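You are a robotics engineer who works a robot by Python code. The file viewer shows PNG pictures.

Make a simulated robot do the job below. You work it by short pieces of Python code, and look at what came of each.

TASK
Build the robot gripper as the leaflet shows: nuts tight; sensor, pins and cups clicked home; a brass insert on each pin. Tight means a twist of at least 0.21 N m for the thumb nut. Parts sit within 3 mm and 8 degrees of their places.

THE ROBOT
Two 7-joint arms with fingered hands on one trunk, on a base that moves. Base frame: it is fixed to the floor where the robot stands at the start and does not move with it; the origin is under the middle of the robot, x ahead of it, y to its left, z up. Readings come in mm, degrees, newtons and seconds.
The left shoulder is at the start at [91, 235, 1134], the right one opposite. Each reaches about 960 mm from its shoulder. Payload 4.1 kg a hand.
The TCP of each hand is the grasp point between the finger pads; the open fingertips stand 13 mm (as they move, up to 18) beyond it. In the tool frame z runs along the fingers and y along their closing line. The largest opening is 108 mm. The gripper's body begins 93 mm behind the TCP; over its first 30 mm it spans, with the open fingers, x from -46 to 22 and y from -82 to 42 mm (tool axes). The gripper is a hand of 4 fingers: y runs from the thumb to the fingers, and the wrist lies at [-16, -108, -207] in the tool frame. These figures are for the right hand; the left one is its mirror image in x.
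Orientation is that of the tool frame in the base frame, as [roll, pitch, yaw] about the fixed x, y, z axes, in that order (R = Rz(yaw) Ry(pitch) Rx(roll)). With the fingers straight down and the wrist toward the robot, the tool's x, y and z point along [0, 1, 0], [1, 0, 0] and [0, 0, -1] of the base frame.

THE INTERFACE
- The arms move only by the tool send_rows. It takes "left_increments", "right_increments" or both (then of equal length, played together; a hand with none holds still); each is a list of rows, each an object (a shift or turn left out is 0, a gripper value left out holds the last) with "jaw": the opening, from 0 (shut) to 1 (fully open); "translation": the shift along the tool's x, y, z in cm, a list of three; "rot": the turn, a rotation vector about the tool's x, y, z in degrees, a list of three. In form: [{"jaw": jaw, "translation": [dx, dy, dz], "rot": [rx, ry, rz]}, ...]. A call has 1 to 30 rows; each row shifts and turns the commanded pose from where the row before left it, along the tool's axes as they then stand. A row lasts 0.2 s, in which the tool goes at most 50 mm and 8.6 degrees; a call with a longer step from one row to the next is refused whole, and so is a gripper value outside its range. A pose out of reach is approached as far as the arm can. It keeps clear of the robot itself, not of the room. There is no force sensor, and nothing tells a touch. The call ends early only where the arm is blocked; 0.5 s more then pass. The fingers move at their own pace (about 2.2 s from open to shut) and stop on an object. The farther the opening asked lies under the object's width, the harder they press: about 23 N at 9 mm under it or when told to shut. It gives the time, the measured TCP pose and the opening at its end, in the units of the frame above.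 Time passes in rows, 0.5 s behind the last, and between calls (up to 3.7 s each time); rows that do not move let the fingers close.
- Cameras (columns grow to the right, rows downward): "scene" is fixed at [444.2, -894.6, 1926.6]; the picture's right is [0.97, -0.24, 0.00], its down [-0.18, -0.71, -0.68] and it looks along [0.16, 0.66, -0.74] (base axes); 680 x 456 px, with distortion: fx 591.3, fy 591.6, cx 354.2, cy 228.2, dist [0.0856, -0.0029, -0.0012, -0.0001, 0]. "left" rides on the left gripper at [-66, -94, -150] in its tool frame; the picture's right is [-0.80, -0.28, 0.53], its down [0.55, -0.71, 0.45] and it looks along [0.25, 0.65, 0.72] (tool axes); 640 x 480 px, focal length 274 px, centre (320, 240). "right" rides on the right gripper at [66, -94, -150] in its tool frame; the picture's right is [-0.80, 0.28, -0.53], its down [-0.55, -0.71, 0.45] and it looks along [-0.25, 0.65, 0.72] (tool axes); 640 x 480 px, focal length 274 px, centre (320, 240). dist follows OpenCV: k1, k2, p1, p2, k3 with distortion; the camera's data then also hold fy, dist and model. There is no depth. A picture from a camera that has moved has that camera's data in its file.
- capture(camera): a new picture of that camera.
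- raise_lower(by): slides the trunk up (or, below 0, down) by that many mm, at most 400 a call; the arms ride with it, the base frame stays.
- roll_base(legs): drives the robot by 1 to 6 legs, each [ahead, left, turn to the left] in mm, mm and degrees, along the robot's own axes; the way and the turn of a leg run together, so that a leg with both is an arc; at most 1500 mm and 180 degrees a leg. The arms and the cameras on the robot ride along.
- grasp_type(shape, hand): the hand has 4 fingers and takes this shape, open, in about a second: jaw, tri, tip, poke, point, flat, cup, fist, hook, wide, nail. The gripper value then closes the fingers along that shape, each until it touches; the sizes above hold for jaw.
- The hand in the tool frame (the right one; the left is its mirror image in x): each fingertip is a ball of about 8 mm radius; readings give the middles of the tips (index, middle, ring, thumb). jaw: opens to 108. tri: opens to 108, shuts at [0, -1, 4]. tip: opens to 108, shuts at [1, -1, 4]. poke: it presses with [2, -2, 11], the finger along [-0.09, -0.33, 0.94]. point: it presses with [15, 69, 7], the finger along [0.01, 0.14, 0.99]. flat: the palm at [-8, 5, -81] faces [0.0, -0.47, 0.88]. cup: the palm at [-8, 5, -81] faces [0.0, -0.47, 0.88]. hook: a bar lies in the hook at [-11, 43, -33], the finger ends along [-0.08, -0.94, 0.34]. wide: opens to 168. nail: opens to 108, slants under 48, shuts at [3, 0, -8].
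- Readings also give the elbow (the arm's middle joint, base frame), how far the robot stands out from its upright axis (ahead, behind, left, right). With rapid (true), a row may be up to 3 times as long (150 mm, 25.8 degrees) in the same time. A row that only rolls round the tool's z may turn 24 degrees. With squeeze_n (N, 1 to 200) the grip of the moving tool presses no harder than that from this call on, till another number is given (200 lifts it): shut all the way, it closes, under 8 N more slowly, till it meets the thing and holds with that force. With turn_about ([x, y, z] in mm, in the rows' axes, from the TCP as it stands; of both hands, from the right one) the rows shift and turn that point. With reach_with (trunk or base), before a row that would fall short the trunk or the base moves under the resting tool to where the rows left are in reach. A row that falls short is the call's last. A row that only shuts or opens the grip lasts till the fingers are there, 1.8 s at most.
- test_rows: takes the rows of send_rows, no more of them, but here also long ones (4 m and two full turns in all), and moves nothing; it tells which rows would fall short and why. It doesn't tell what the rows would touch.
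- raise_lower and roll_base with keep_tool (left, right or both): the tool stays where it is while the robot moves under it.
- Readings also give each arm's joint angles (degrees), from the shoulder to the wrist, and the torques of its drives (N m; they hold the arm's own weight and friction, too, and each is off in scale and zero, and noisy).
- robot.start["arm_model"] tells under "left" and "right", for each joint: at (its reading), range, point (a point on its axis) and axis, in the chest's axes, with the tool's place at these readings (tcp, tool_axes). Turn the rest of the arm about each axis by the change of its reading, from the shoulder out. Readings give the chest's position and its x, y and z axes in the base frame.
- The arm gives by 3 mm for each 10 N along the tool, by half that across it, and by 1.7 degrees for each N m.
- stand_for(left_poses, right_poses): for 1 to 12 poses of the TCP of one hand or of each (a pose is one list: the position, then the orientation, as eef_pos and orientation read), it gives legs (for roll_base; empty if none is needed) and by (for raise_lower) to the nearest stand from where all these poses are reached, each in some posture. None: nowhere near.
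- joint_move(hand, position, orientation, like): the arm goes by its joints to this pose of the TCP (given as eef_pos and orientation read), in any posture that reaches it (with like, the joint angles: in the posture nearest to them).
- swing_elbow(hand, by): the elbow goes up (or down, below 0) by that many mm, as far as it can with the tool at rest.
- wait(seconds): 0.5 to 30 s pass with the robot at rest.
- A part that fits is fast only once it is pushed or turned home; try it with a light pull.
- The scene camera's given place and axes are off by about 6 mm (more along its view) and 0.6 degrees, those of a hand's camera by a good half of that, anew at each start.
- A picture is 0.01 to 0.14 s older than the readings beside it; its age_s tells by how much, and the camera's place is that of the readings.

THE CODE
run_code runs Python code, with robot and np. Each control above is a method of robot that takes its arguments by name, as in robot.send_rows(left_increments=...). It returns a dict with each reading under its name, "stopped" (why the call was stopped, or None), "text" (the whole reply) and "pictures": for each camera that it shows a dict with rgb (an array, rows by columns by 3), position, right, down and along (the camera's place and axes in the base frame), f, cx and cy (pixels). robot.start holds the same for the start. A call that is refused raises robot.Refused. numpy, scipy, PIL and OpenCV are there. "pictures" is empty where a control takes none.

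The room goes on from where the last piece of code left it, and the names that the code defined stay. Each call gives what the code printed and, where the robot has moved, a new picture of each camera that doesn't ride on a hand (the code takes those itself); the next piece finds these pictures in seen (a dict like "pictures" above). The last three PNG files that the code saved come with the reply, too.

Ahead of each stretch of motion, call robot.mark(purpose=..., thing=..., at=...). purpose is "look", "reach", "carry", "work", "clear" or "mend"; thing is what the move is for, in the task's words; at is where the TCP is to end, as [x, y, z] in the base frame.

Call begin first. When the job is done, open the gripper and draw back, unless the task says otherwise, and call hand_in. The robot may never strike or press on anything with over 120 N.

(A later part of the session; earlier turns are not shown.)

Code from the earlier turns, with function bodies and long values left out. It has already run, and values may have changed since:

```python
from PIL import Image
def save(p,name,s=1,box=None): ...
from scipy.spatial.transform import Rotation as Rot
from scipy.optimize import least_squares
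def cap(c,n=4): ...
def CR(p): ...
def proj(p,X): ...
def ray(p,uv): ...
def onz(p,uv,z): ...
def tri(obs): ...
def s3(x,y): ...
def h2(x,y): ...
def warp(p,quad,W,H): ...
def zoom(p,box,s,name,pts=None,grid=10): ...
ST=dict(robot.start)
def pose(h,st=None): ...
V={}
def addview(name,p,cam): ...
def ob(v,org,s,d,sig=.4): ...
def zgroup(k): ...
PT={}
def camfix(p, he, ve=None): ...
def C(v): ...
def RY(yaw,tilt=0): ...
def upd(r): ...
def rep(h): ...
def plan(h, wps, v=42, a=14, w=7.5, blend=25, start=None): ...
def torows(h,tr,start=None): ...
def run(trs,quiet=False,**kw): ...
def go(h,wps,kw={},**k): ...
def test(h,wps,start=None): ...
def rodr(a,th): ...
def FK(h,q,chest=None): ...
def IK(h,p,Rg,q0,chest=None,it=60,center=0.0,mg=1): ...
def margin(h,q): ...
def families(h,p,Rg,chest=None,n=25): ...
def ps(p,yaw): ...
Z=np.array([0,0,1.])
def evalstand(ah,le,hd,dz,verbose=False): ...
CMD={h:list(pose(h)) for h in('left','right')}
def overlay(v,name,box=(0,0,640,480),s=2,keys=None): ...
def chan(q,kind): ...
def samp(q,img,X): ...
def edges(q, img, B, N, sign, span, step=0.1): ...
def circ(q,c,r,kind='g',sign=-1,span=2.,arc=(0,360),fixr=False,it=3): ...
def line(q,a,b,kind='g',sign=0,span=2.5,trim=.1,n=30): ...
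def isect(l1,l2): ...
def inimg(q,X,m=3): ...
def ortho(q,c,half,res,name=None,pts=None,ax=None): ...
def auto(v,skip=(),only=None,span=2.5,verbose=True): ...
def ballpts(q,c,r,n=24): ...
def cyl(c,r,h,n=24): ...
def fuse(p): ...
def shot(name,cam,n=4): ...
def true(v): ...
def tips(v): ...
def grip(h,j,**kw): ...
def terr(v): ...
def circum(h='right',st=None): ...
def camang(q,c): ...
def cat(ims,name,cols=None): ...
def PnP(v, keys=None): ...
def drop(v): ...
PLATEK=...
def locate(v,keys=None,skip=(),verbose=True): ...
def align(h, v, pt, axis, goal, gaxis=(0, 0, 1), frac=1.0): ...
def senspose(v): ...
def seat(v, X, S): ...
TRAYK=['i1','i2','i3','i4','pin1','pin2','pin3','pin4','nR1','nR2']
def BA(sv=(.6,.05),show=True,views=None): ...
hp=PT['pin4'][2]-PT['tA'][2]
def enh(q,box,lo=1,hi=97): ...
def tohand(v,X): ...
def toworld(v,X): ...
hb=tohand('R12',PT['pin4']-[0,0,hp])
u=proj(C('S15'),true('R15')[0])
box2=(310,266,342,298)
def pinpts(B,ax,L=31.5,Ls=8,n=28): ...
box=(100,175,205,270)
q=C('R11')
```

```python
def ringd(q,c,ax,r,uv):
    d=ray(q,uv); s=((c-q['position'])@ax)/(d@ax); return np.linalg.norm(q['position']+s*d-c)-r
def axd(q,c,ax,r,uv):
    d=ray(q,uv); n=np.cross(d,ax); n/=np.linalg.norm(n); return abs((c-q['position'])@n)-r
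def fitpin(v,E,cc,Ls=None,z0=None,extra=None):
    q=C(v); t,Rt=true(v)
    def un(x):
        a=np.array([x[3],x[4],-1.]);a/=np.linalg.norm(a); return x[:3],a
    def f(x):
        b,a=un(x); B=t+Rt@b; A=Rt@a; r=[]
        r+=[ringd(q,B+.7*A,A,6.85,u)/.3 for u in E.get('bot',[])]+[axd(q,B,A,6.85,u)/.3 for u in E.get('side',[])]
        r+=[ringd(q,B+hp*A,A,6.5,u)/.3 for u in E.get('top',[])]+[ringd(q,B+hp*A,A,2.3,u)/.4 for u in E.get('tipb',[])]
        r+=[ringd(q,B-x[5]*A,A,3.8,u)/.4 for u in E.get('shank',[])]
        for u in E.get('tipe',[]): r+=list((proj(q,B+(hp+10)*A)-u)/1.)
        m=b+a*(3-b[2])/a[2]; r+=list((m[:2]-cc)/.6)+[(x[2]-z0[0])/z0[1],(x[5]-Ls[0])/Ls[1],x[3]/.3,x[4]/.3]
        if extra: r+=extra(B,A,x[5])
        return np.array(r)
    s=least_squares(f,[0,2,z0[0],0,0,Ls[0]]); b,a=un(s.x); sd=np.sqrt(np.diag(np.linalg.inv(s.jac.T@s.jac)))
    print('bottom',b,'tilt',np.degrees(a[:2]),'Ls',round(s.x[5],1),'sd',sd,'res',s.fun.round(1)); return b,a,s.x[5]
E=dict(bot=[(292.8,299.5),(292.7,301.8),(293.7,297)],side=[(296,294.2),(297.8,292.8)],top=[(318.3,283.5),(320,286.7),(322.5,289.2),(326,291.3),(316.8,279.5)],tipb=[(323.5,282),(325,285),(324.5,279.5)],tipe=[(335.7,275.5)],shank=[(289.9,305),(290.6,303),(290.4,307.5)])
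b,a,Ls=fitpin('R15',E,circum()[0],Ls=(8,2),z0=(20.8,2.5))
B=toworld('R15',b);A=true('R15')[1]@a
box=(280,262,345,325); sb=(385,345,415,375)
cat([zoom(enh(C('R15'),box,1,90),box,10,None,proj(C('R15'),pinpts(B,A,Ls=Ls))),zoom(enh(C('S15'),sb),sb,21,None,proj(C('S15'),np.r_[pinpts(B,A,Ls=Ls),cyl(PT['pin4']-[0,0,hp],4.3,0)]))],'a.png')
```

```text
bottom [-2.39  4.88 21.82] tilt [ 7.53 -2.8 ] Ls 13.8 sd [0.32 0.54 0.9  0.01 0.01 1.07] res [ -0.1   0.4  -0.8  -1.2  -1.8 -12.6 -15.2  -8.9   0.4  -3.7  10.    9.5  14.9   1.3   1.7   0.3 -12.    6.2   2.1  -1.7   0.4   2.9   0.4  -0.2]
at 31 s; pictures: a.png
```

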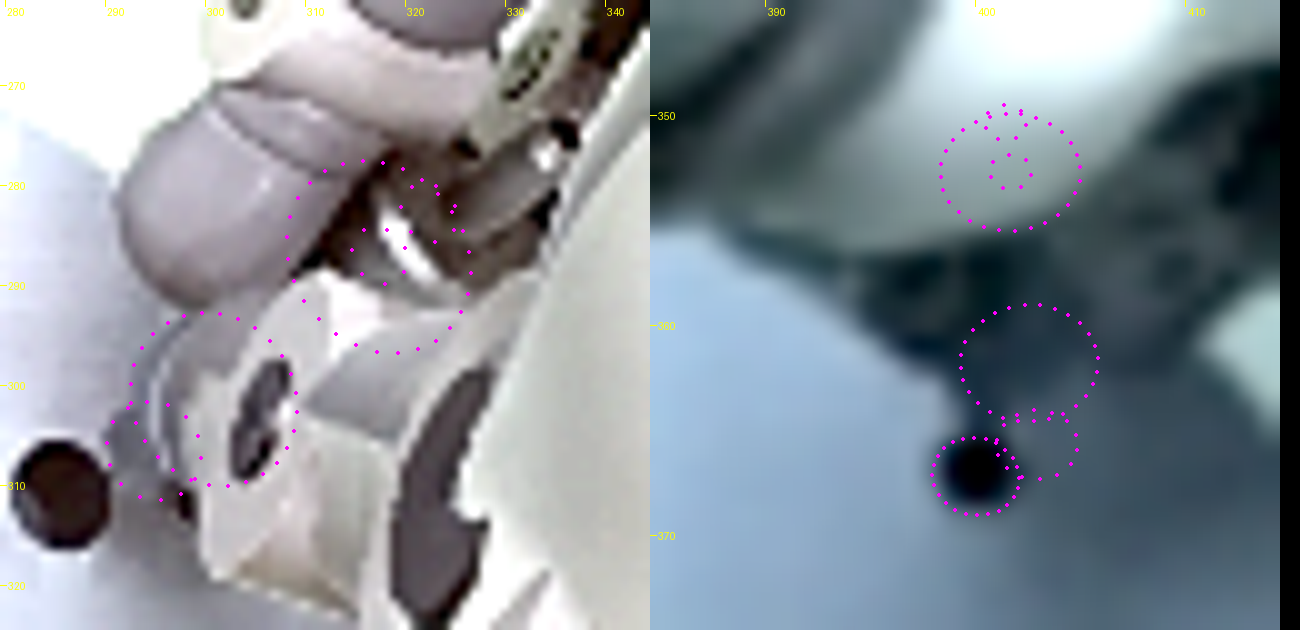

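```python
def fitpin(v,E,cc,Ls=None,z0=None,extra=None,x0=None,scc=.6):
    q=C(v); t,Rt=true(v)
    def un(x):
        a=np.array([x[3],x[4],-1.]);a/=np.linalg.norm(a); return x[:3],a
    def f(x):
        b,a=un(x); B=t+Rt@b; A=Rt@a; r=[]
        r+=[ringd(q,B+.7*A,A,6.85,u)/.3 for u in E.get('bot',[])]+[axd(q,B,A,6.85,u)/.3 for u in E.get('side',[])]
        r+=[ringd(q,B+hp*A,A,6.5,u)/.3 for u in E.get('top',[])]+[ringd(q,B+hp*A,A,2.3,u)/.4 for u in E.get('tipb',[])]
        r+=[ringd(q,B-x[5]*A,A,3.8,u)/.4 for u in E.get('shank',[])]
        for u in E.get('tipe',[]): r+=list((proj(q,B+(hp+10)*A)-u)/1.)
        m=b+a*(3-b[2])/a[2]; r+=list((m[:2]-cc)/scc)+[(x[2]-z0[0])/z0[1],(x[5]-Ls[0])/Ls[1],x[3]/.3,x[4]/.3]
        if extra: r+=extra(B,A,x[5])
        return np.array(r)
    s=least_squares(f,x0 or [0,2,z0[0],0,0,Ls[0]]); b,a=un(s.x); sd=np.sqrt(np.diag(np.linalg.inv(s.jac.T@s.jac)))
    print('bottom',b,'tilt',np.degrees(a[:2]),'Ls',round(s.x[5],1),'sd',sd,'res',s.fun.round(1)); return b,a,s.x[5]
b,a,Ls=fitpin('R15',E,circum()[0],Ls=(8,2),z0=(20.8,2.5),x0=[-1.5,2,19,0,.2,8])
B=toworld('R15',b);A=true('R15')[1]@a
cat([zoom(enh(C('R15'),box,1,90),box,10,None,proj(C('R15'),pinpts(B,A,Ls=Ls))),zoom(enh(C('S15'),sb),sb,21,None,proj(C('S15'),np.r_[pinpts(B,A,Ls=Ls),cyl(PT['pin4']-[0,0,hp],4.3,0)]))],'a.png')
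```

```text
bottom [-0.98  1.92 18.66] tilt [-0.73 10.47] Ls 8.2 sd [0.25 0.42 0.68 0.01 0.01 0.6 ] res [-0.   0.7 -0.8 -0.4 -0.6 -0.   0.3  0.   0.4  1.8 -2.  -0.9  0.5  0.5  1.1 -0.4 -1.3  0.1 -0.1 -0.2 -0.9  0.1 -0.   0.6]
at 31 s; pictures: a.png
```

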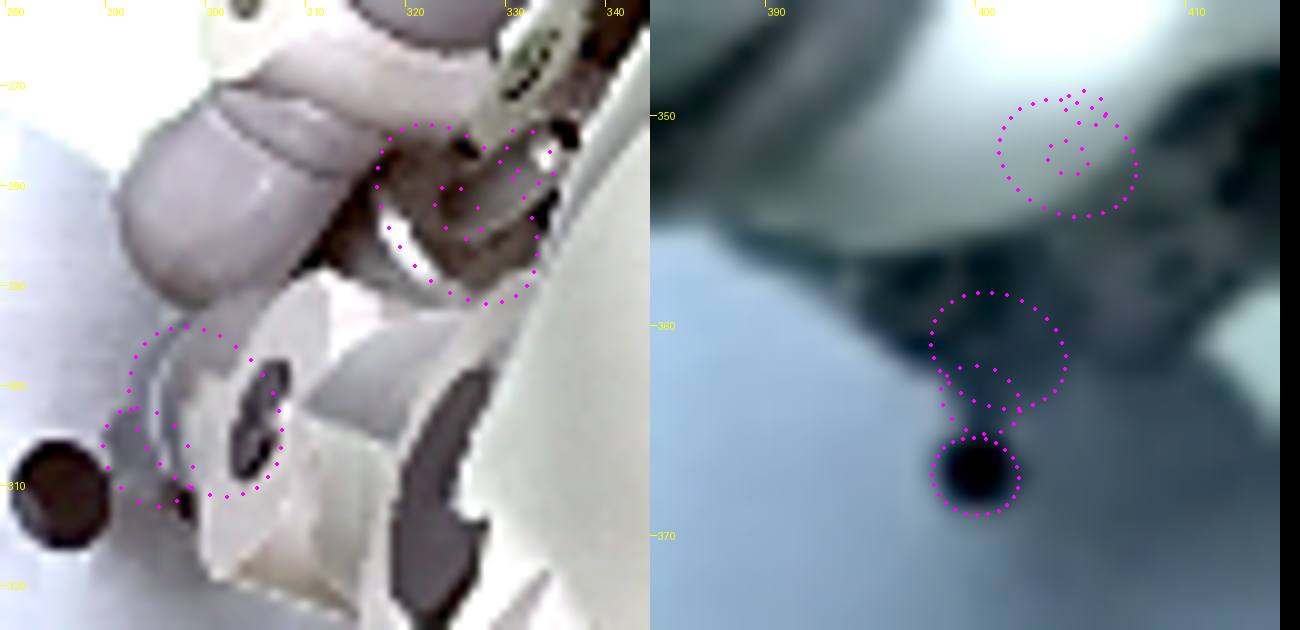

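```python
held=dict(b=b,a=a)
c,Rc=align('right','R15',B,A,PT['pFL']+[0,0,13])
c0=CMD['right'][0]
print(c,Rot.from_matrix(Rc).as_euler('xyz',degrees=True))
go('right',[(c0+[0,0,40],),(c0*.65+c*.35+[0,0,70],Rc),(c+[0,0,50],),(c,)],blend=30)
print(circum(),ST['right_fingertips'])
shot('R16','right',10); locate('R16',PLATEK,skip=('pC','pFL','pFR','poFI','poNI','poFO','pcFR'))
def showpin(v,name='a.png',box=(275,262,345,325),S=None):
    B=toworld(v,held['b']);A=true(v)[1]@held['a']; q=enh(C(v),box,1,95)
    cat([zoom(q,box,10,None),zoom(q,box,10,None,proj(q,pinpts(B,A)))],name); 
    if S is not None: print('tip-socket',B-8*A-S,'bottom-socket',B-S,'axis',A)
    return B,A
B,A=showpin('R16',S=PT['pFL']); overlay('R16','b.png');
```

```text
[609.83  99.66 903.07] [169.62   0.64 109.94]
right t 34.3 pos [609.4 100.  903.4] ori [169.7, 0.8, 110.0] w 0.0 err [-0.43  0.34  0.33] [-0.17  0.02  0.06]
(array([ 49.58, -87.33]), np.float64(99.53543394962803)) [[12.9, 5.2, 5.7], [-9.6, -7.3, -1.6], [-26.8, -4.2, -70.8], [3.7, 1.0, 0.3]]
R16 located (10, 0.45) ['pNL', 'pNR', 'nL1', 'poNO', 'pbFI', 'pbFO', 'pbNO', 'pbNI', 'pcFL', 'pcNL'] true-cmd [0.68 2.08 0.09] [-0.1   0.05 -0.05]
tip-socket [0.13 1.94 4.7 ] bottom-socket [ 0.16  1.95 12.7 ] axis [0. 0. 1.]
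at 34 s; pictures: scene, a.png, b.png
```

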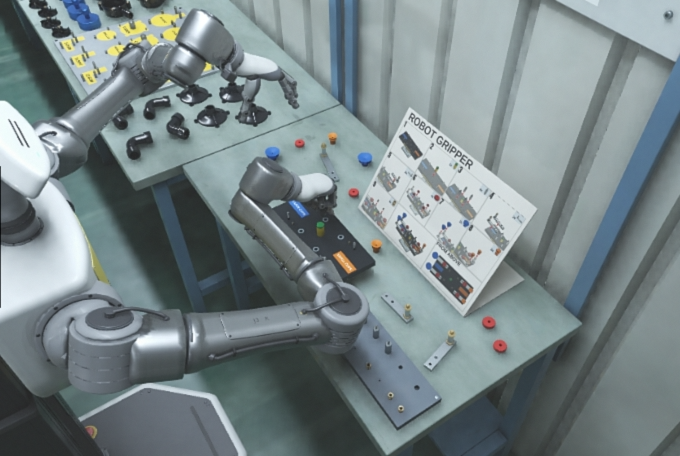

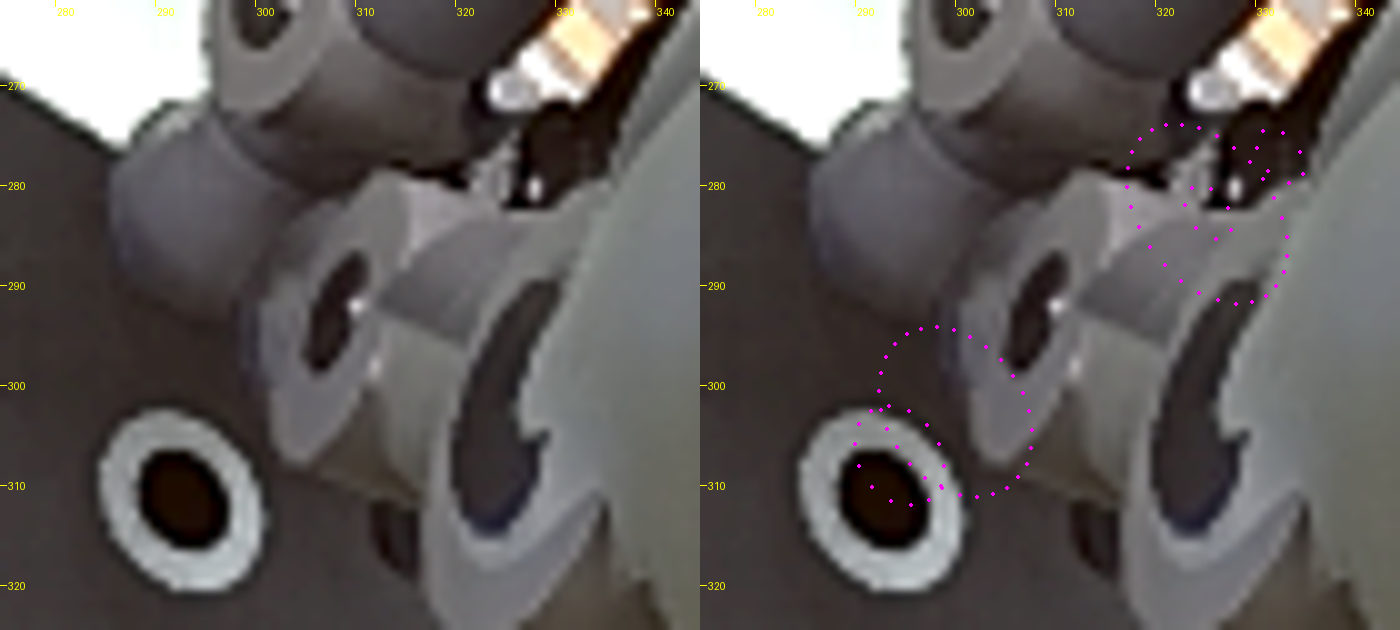

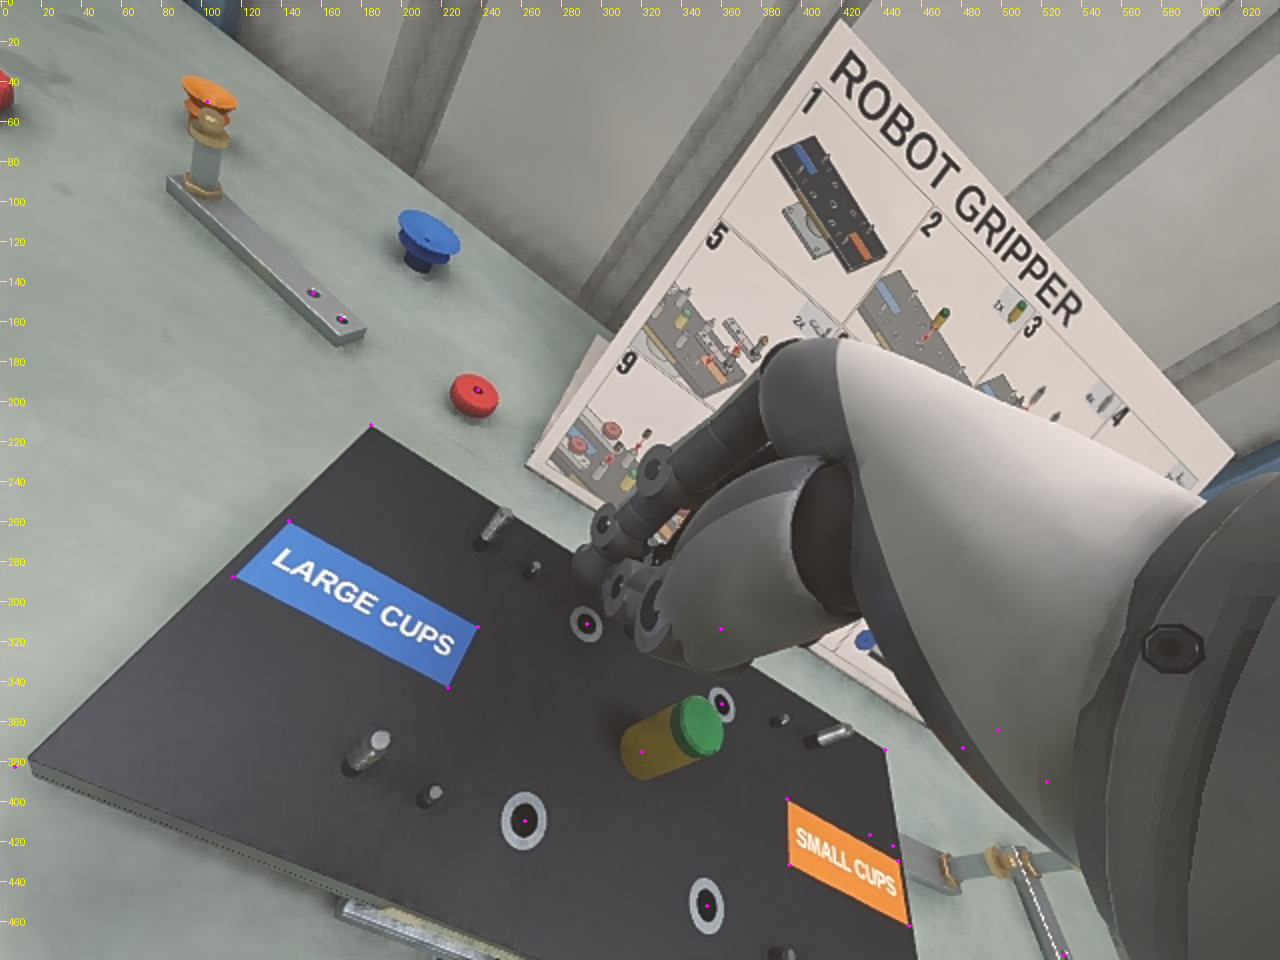

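```python
shot('S16','scene',10); shot('L16','left',6)
zoom(C('S16'),(220,110,600,456),4,'a.png',grid=20); save(V['L16'],'b.png',2)
zoom(enh(C('R16'),(280,220,380,330)),(280,220,380,330),9,'c.png');
```

```text
at 34 s; pictures: a.png, b.png, c.png
```

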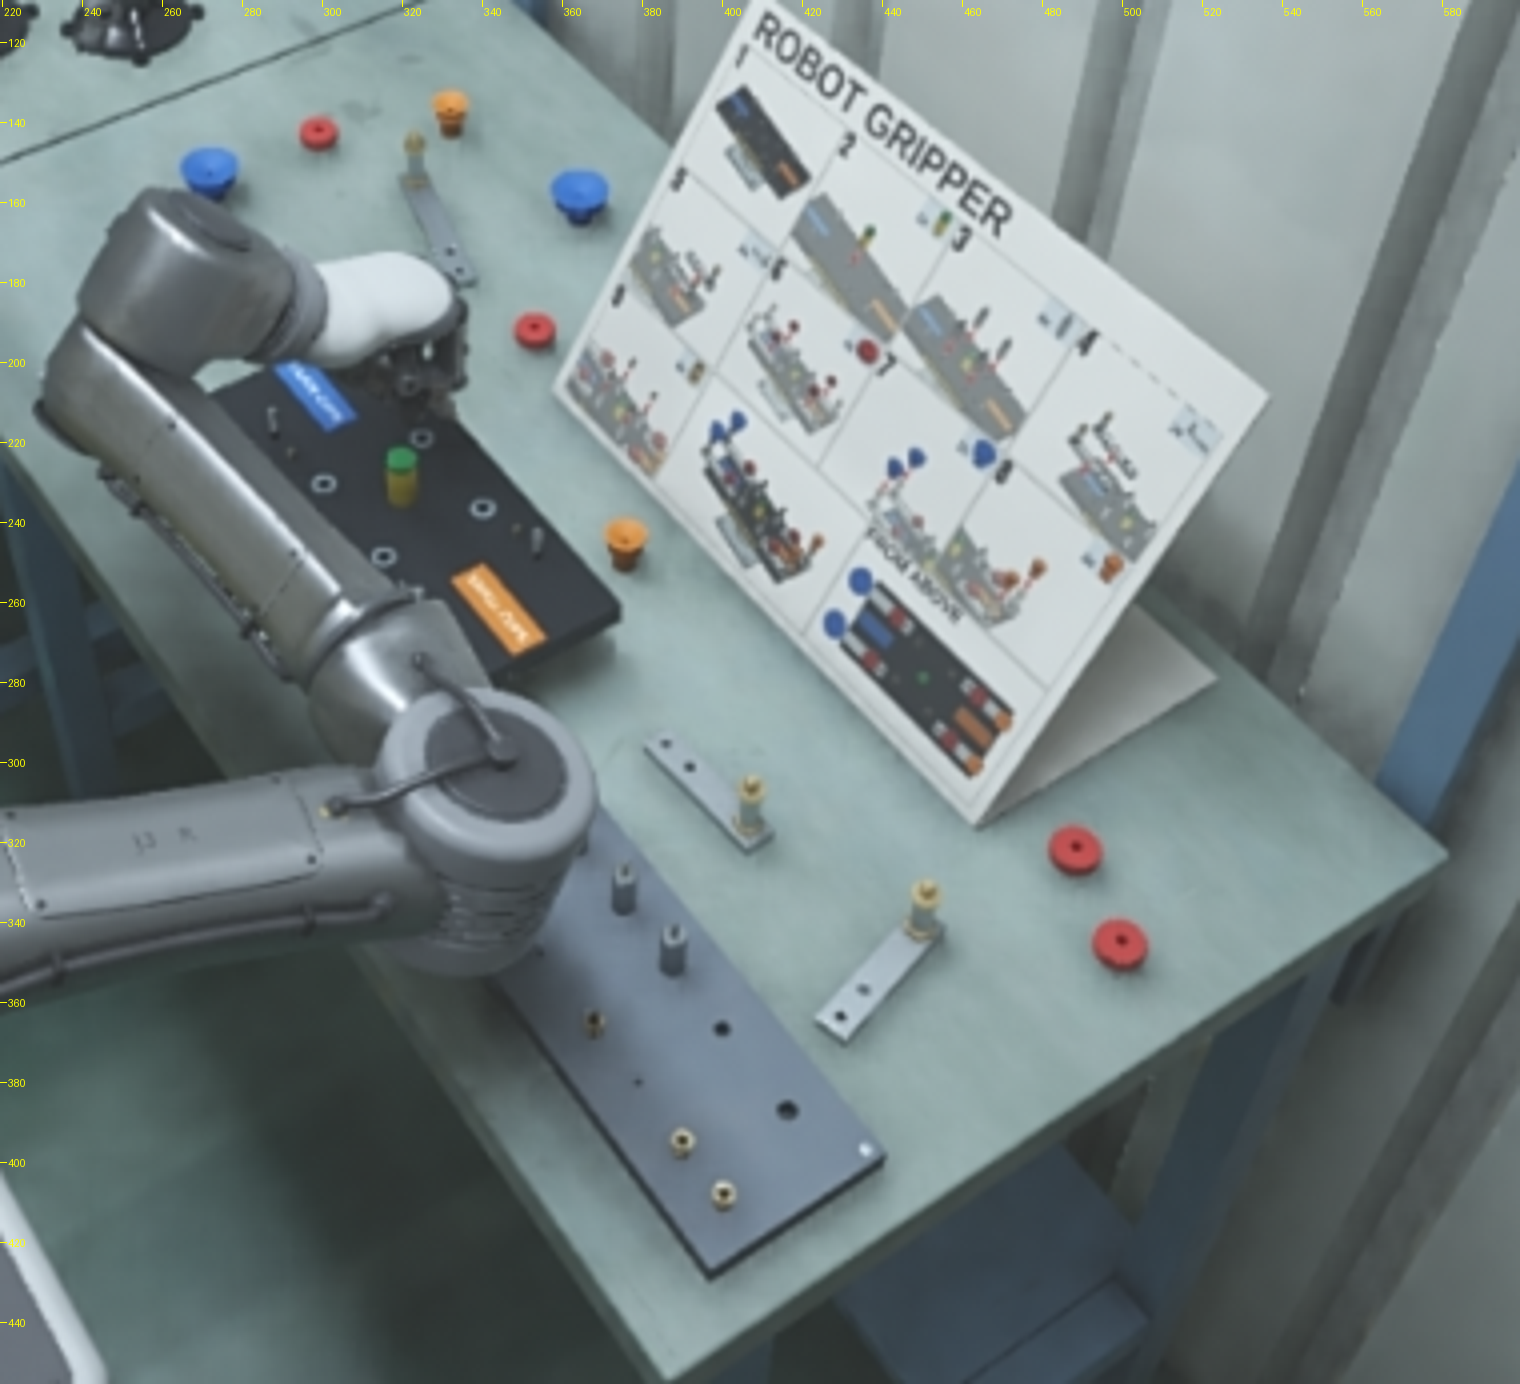

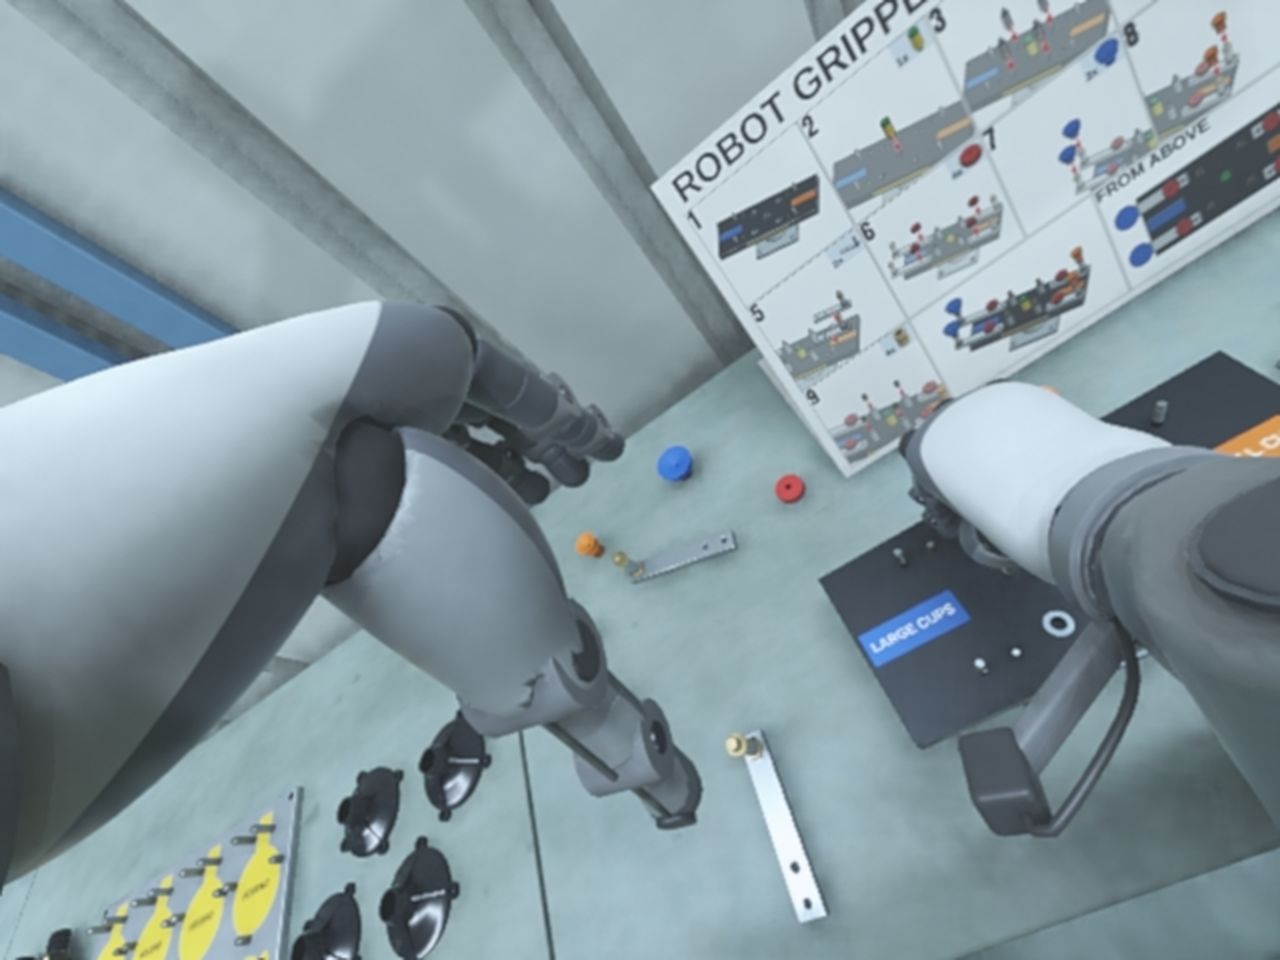

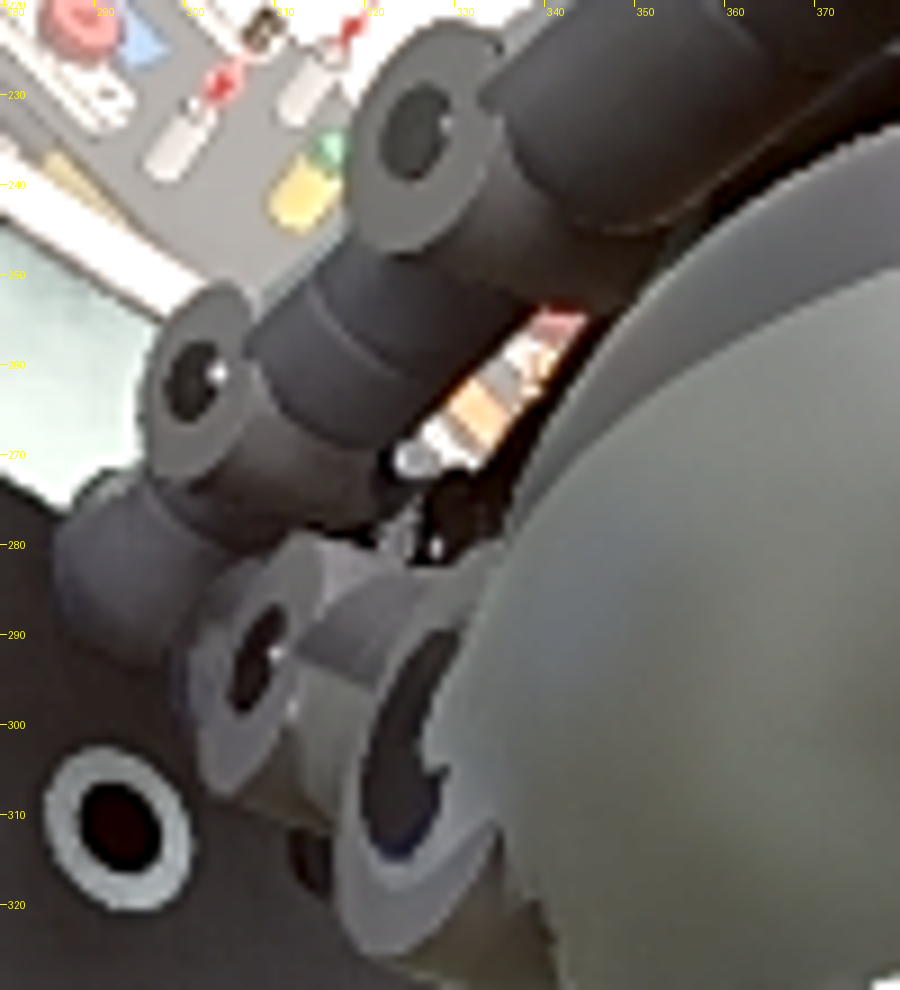

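```python
sb=(305,185,345,228); lb=(440,225,500,285); rb=(280,255,345,300)
T=tips('R16'); 
cat([zoom(enh(C('S16'),sb,1,75),sb,16,None),zoom(enh(C('S16'),sb,1,75),sb,16,None,proj(C('S16'),np.concatenate([ballpts(C('S16'),c,8) for c in T])))],'a.png')
cat([zoom(enh(C('L16'),lb,1,60),lb,11,None),zoom(enh(C('L16'),lb,1,60),lb,11,None,proj(C('L16'),np.concatenate([ballpts(C('L16'),c,8) for c in T])))],'b.png')
zoom(enh(C('R16'),rb,1,88),rb,20,'c.png',proj(C('R16'),T));
```

```text
at 34 s; pictures: a.png, b.png, c.png
```

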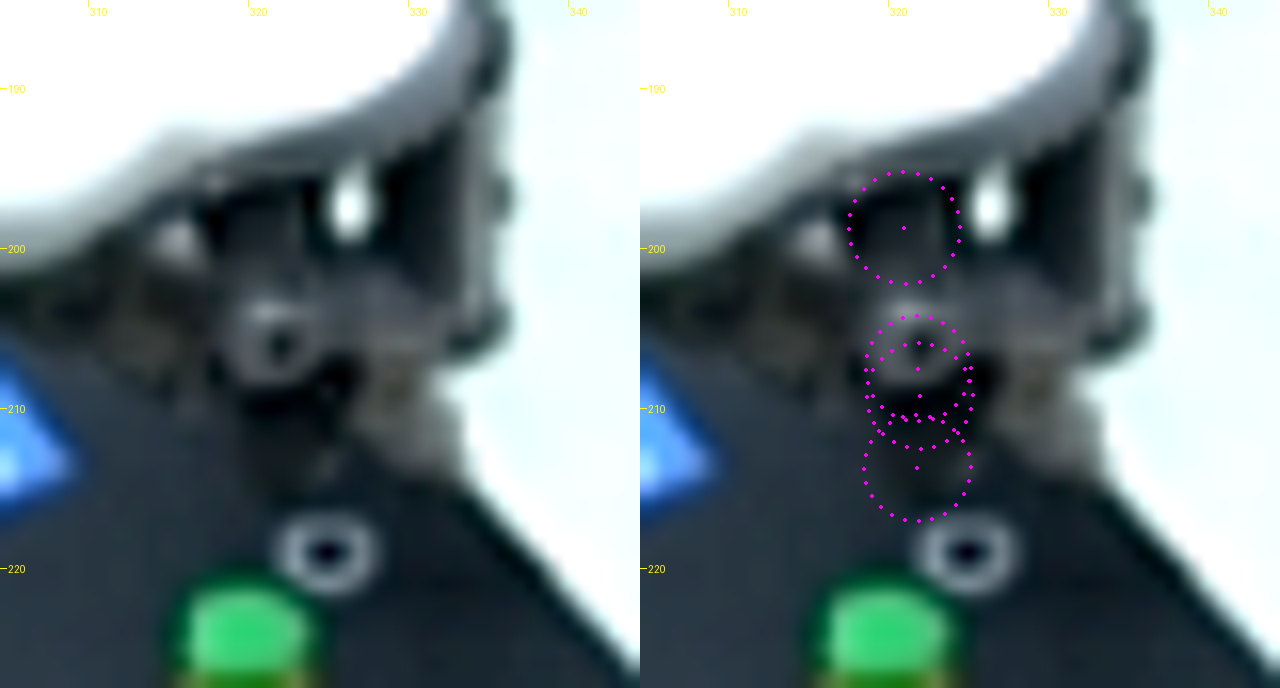

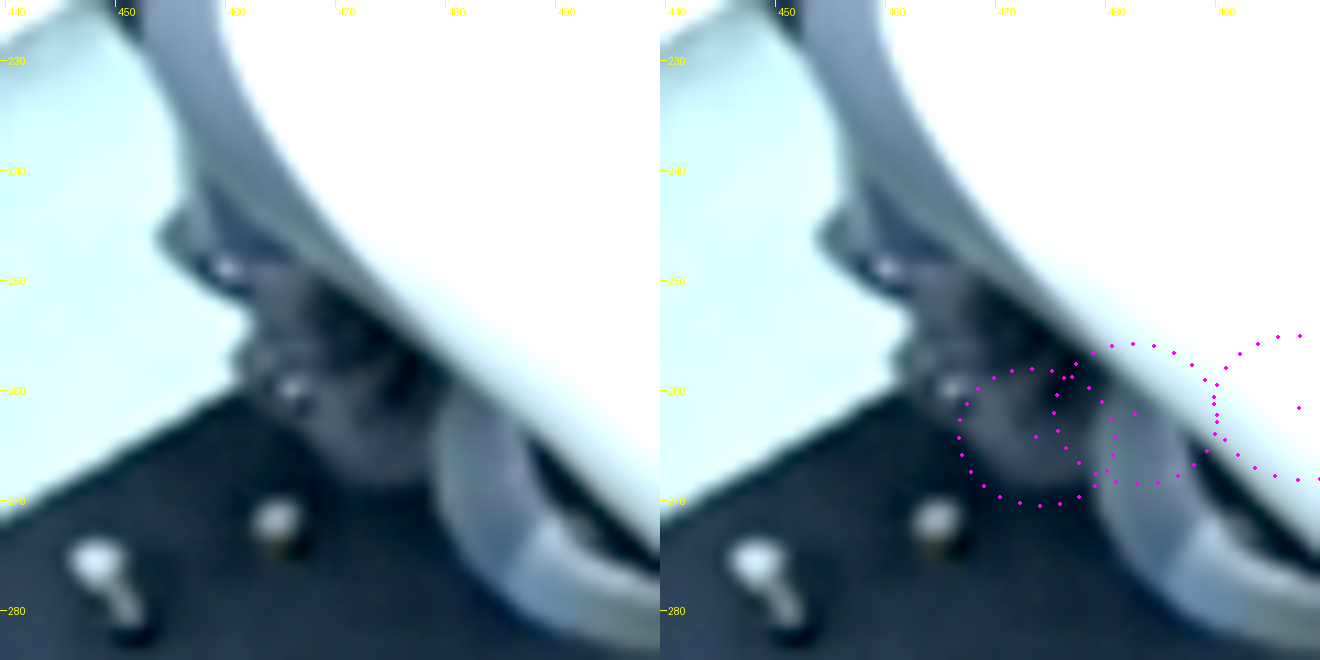

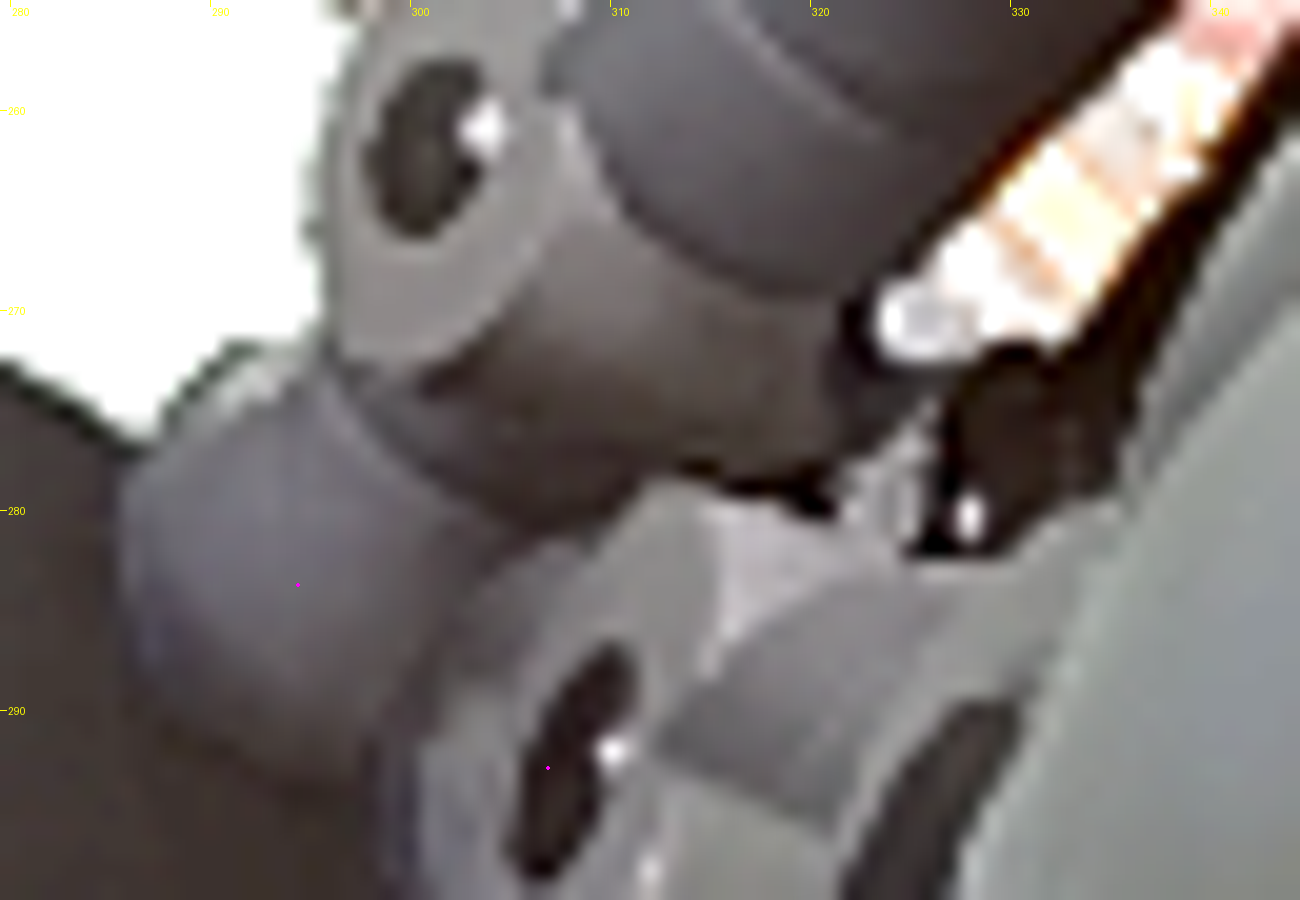

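```python
def sdiff(a,b):
    A=V[a]['rgb'].astype(float);B=V[b]['rgb'].astype(float); g=np.median(B/(A+1),axis=(0,1)); return np.abs(A*g-B).mean(2)
d=np.minimum.reduce([sdiff(k,'S16') for k in('S0','S1','S2','S6','S15')])
Image.fromarray(np.clip(d*8,0,255).astype(np.uint8)).resize((1360,912),Image.NEAREST).save('a.png')
zoom(C('S16'),(0,200,400,456),3,'b.png',grid=20)
zoom(C('R16'),(380,370,600,480),6,'c.png');
```

```text
at 34 s; pictures: a.png, b.png, c.png
```

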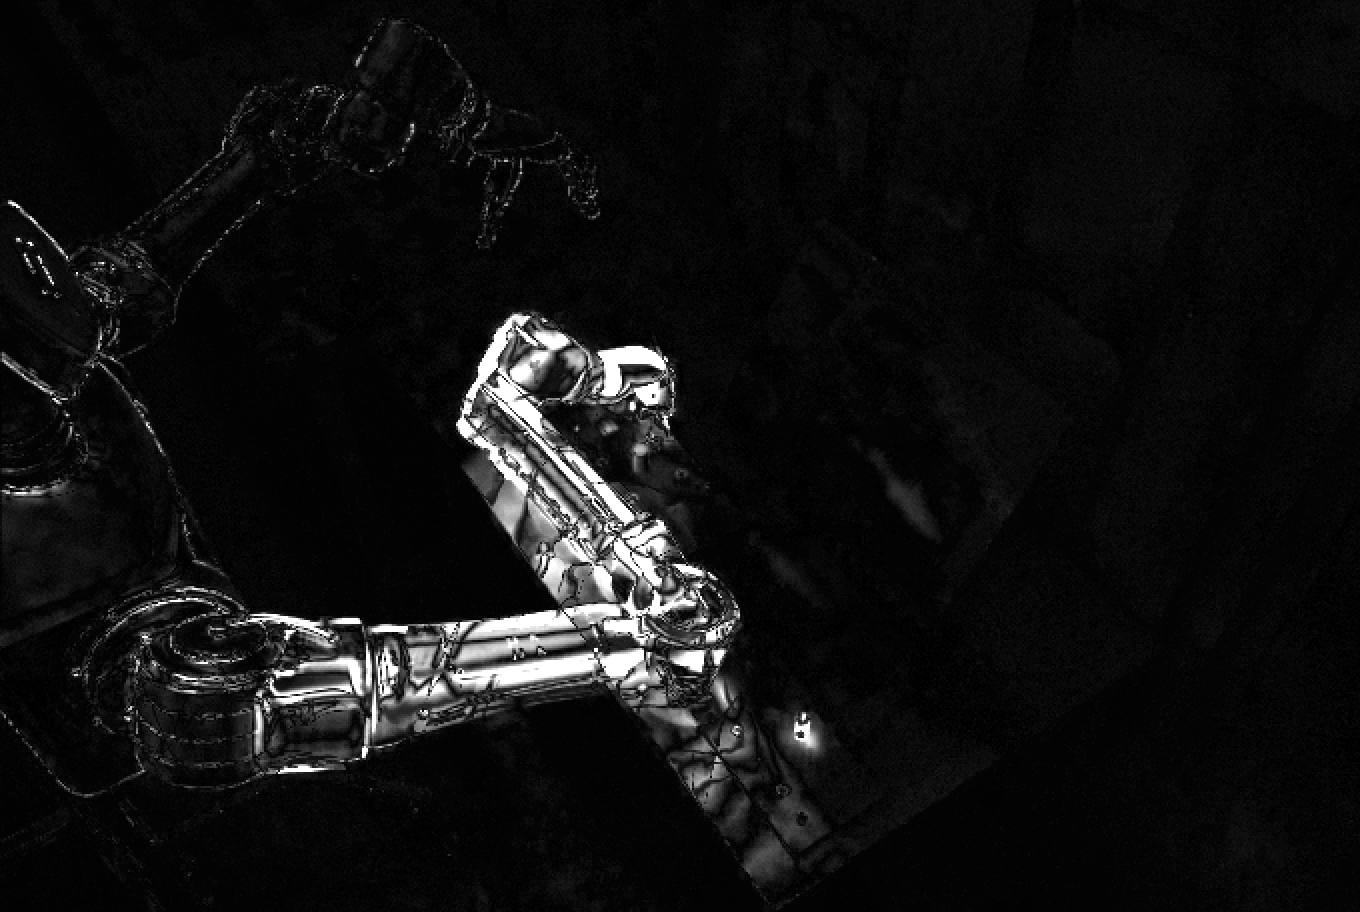

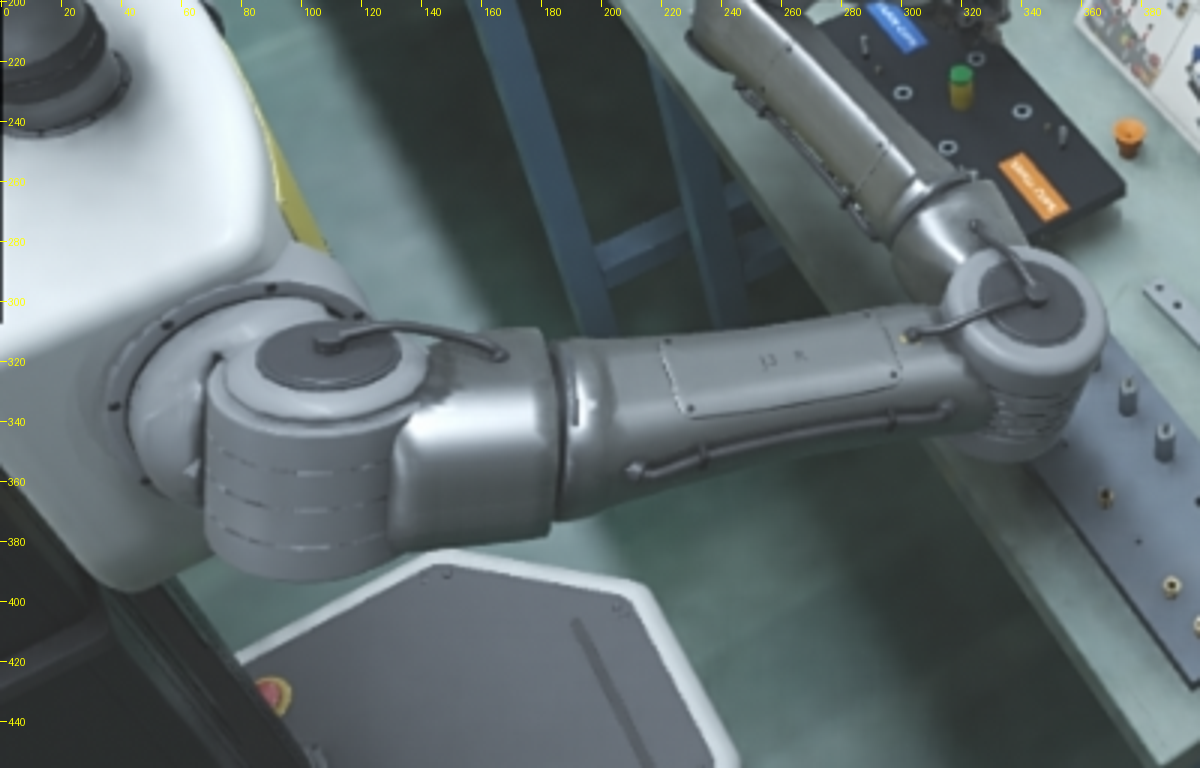

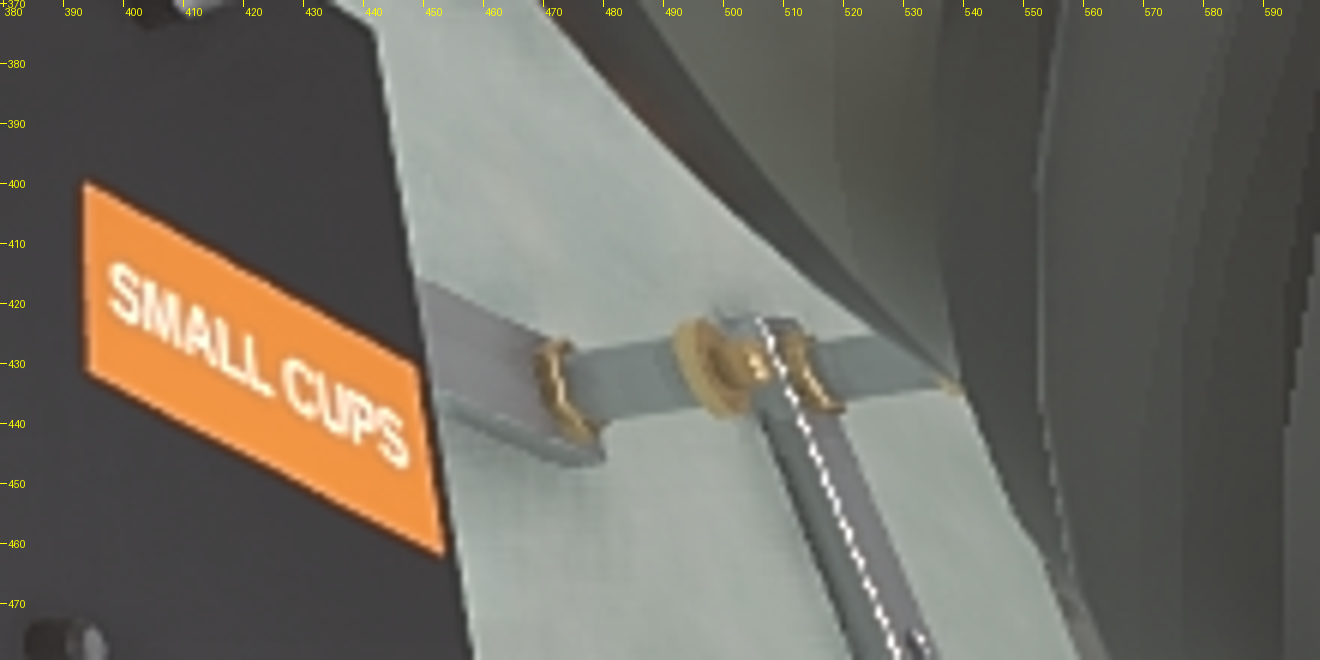

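```python
robot.mark(purpose='mend',thing='dropped pin',at=[660,-240,965])
c0=CMD['right'][0]
go('right',[(c0+[0,0,55],),([660,-240,965],RY(110))],blend=30)
print(ST['right_fingertips'])
shot('R17','right',6); shot('S17','scene',8); shot('L17','left',6)
save(V['R17'],'a.png',2); zoom(C('S17'),(220,150,500,400),5,'b.png',grid=20); save(V['L17'],'c.png',2)
```

```text
right t 37.4 pos [ 662.2 -240.3  965.6] ori [180.0, 0.0, 110.1] w 0.0 err [ 2.2 -0.3  0.6] [ 0.  -0.   0.1]
[[8.0, 9.2, 6.2], [-11.7, -9.3, -2.7], [-26.8, -4.2, -70.8], [2.4, 3.3, -0.6]]
at 37 s; pictures: scene, a.png, b.png, c.png
```

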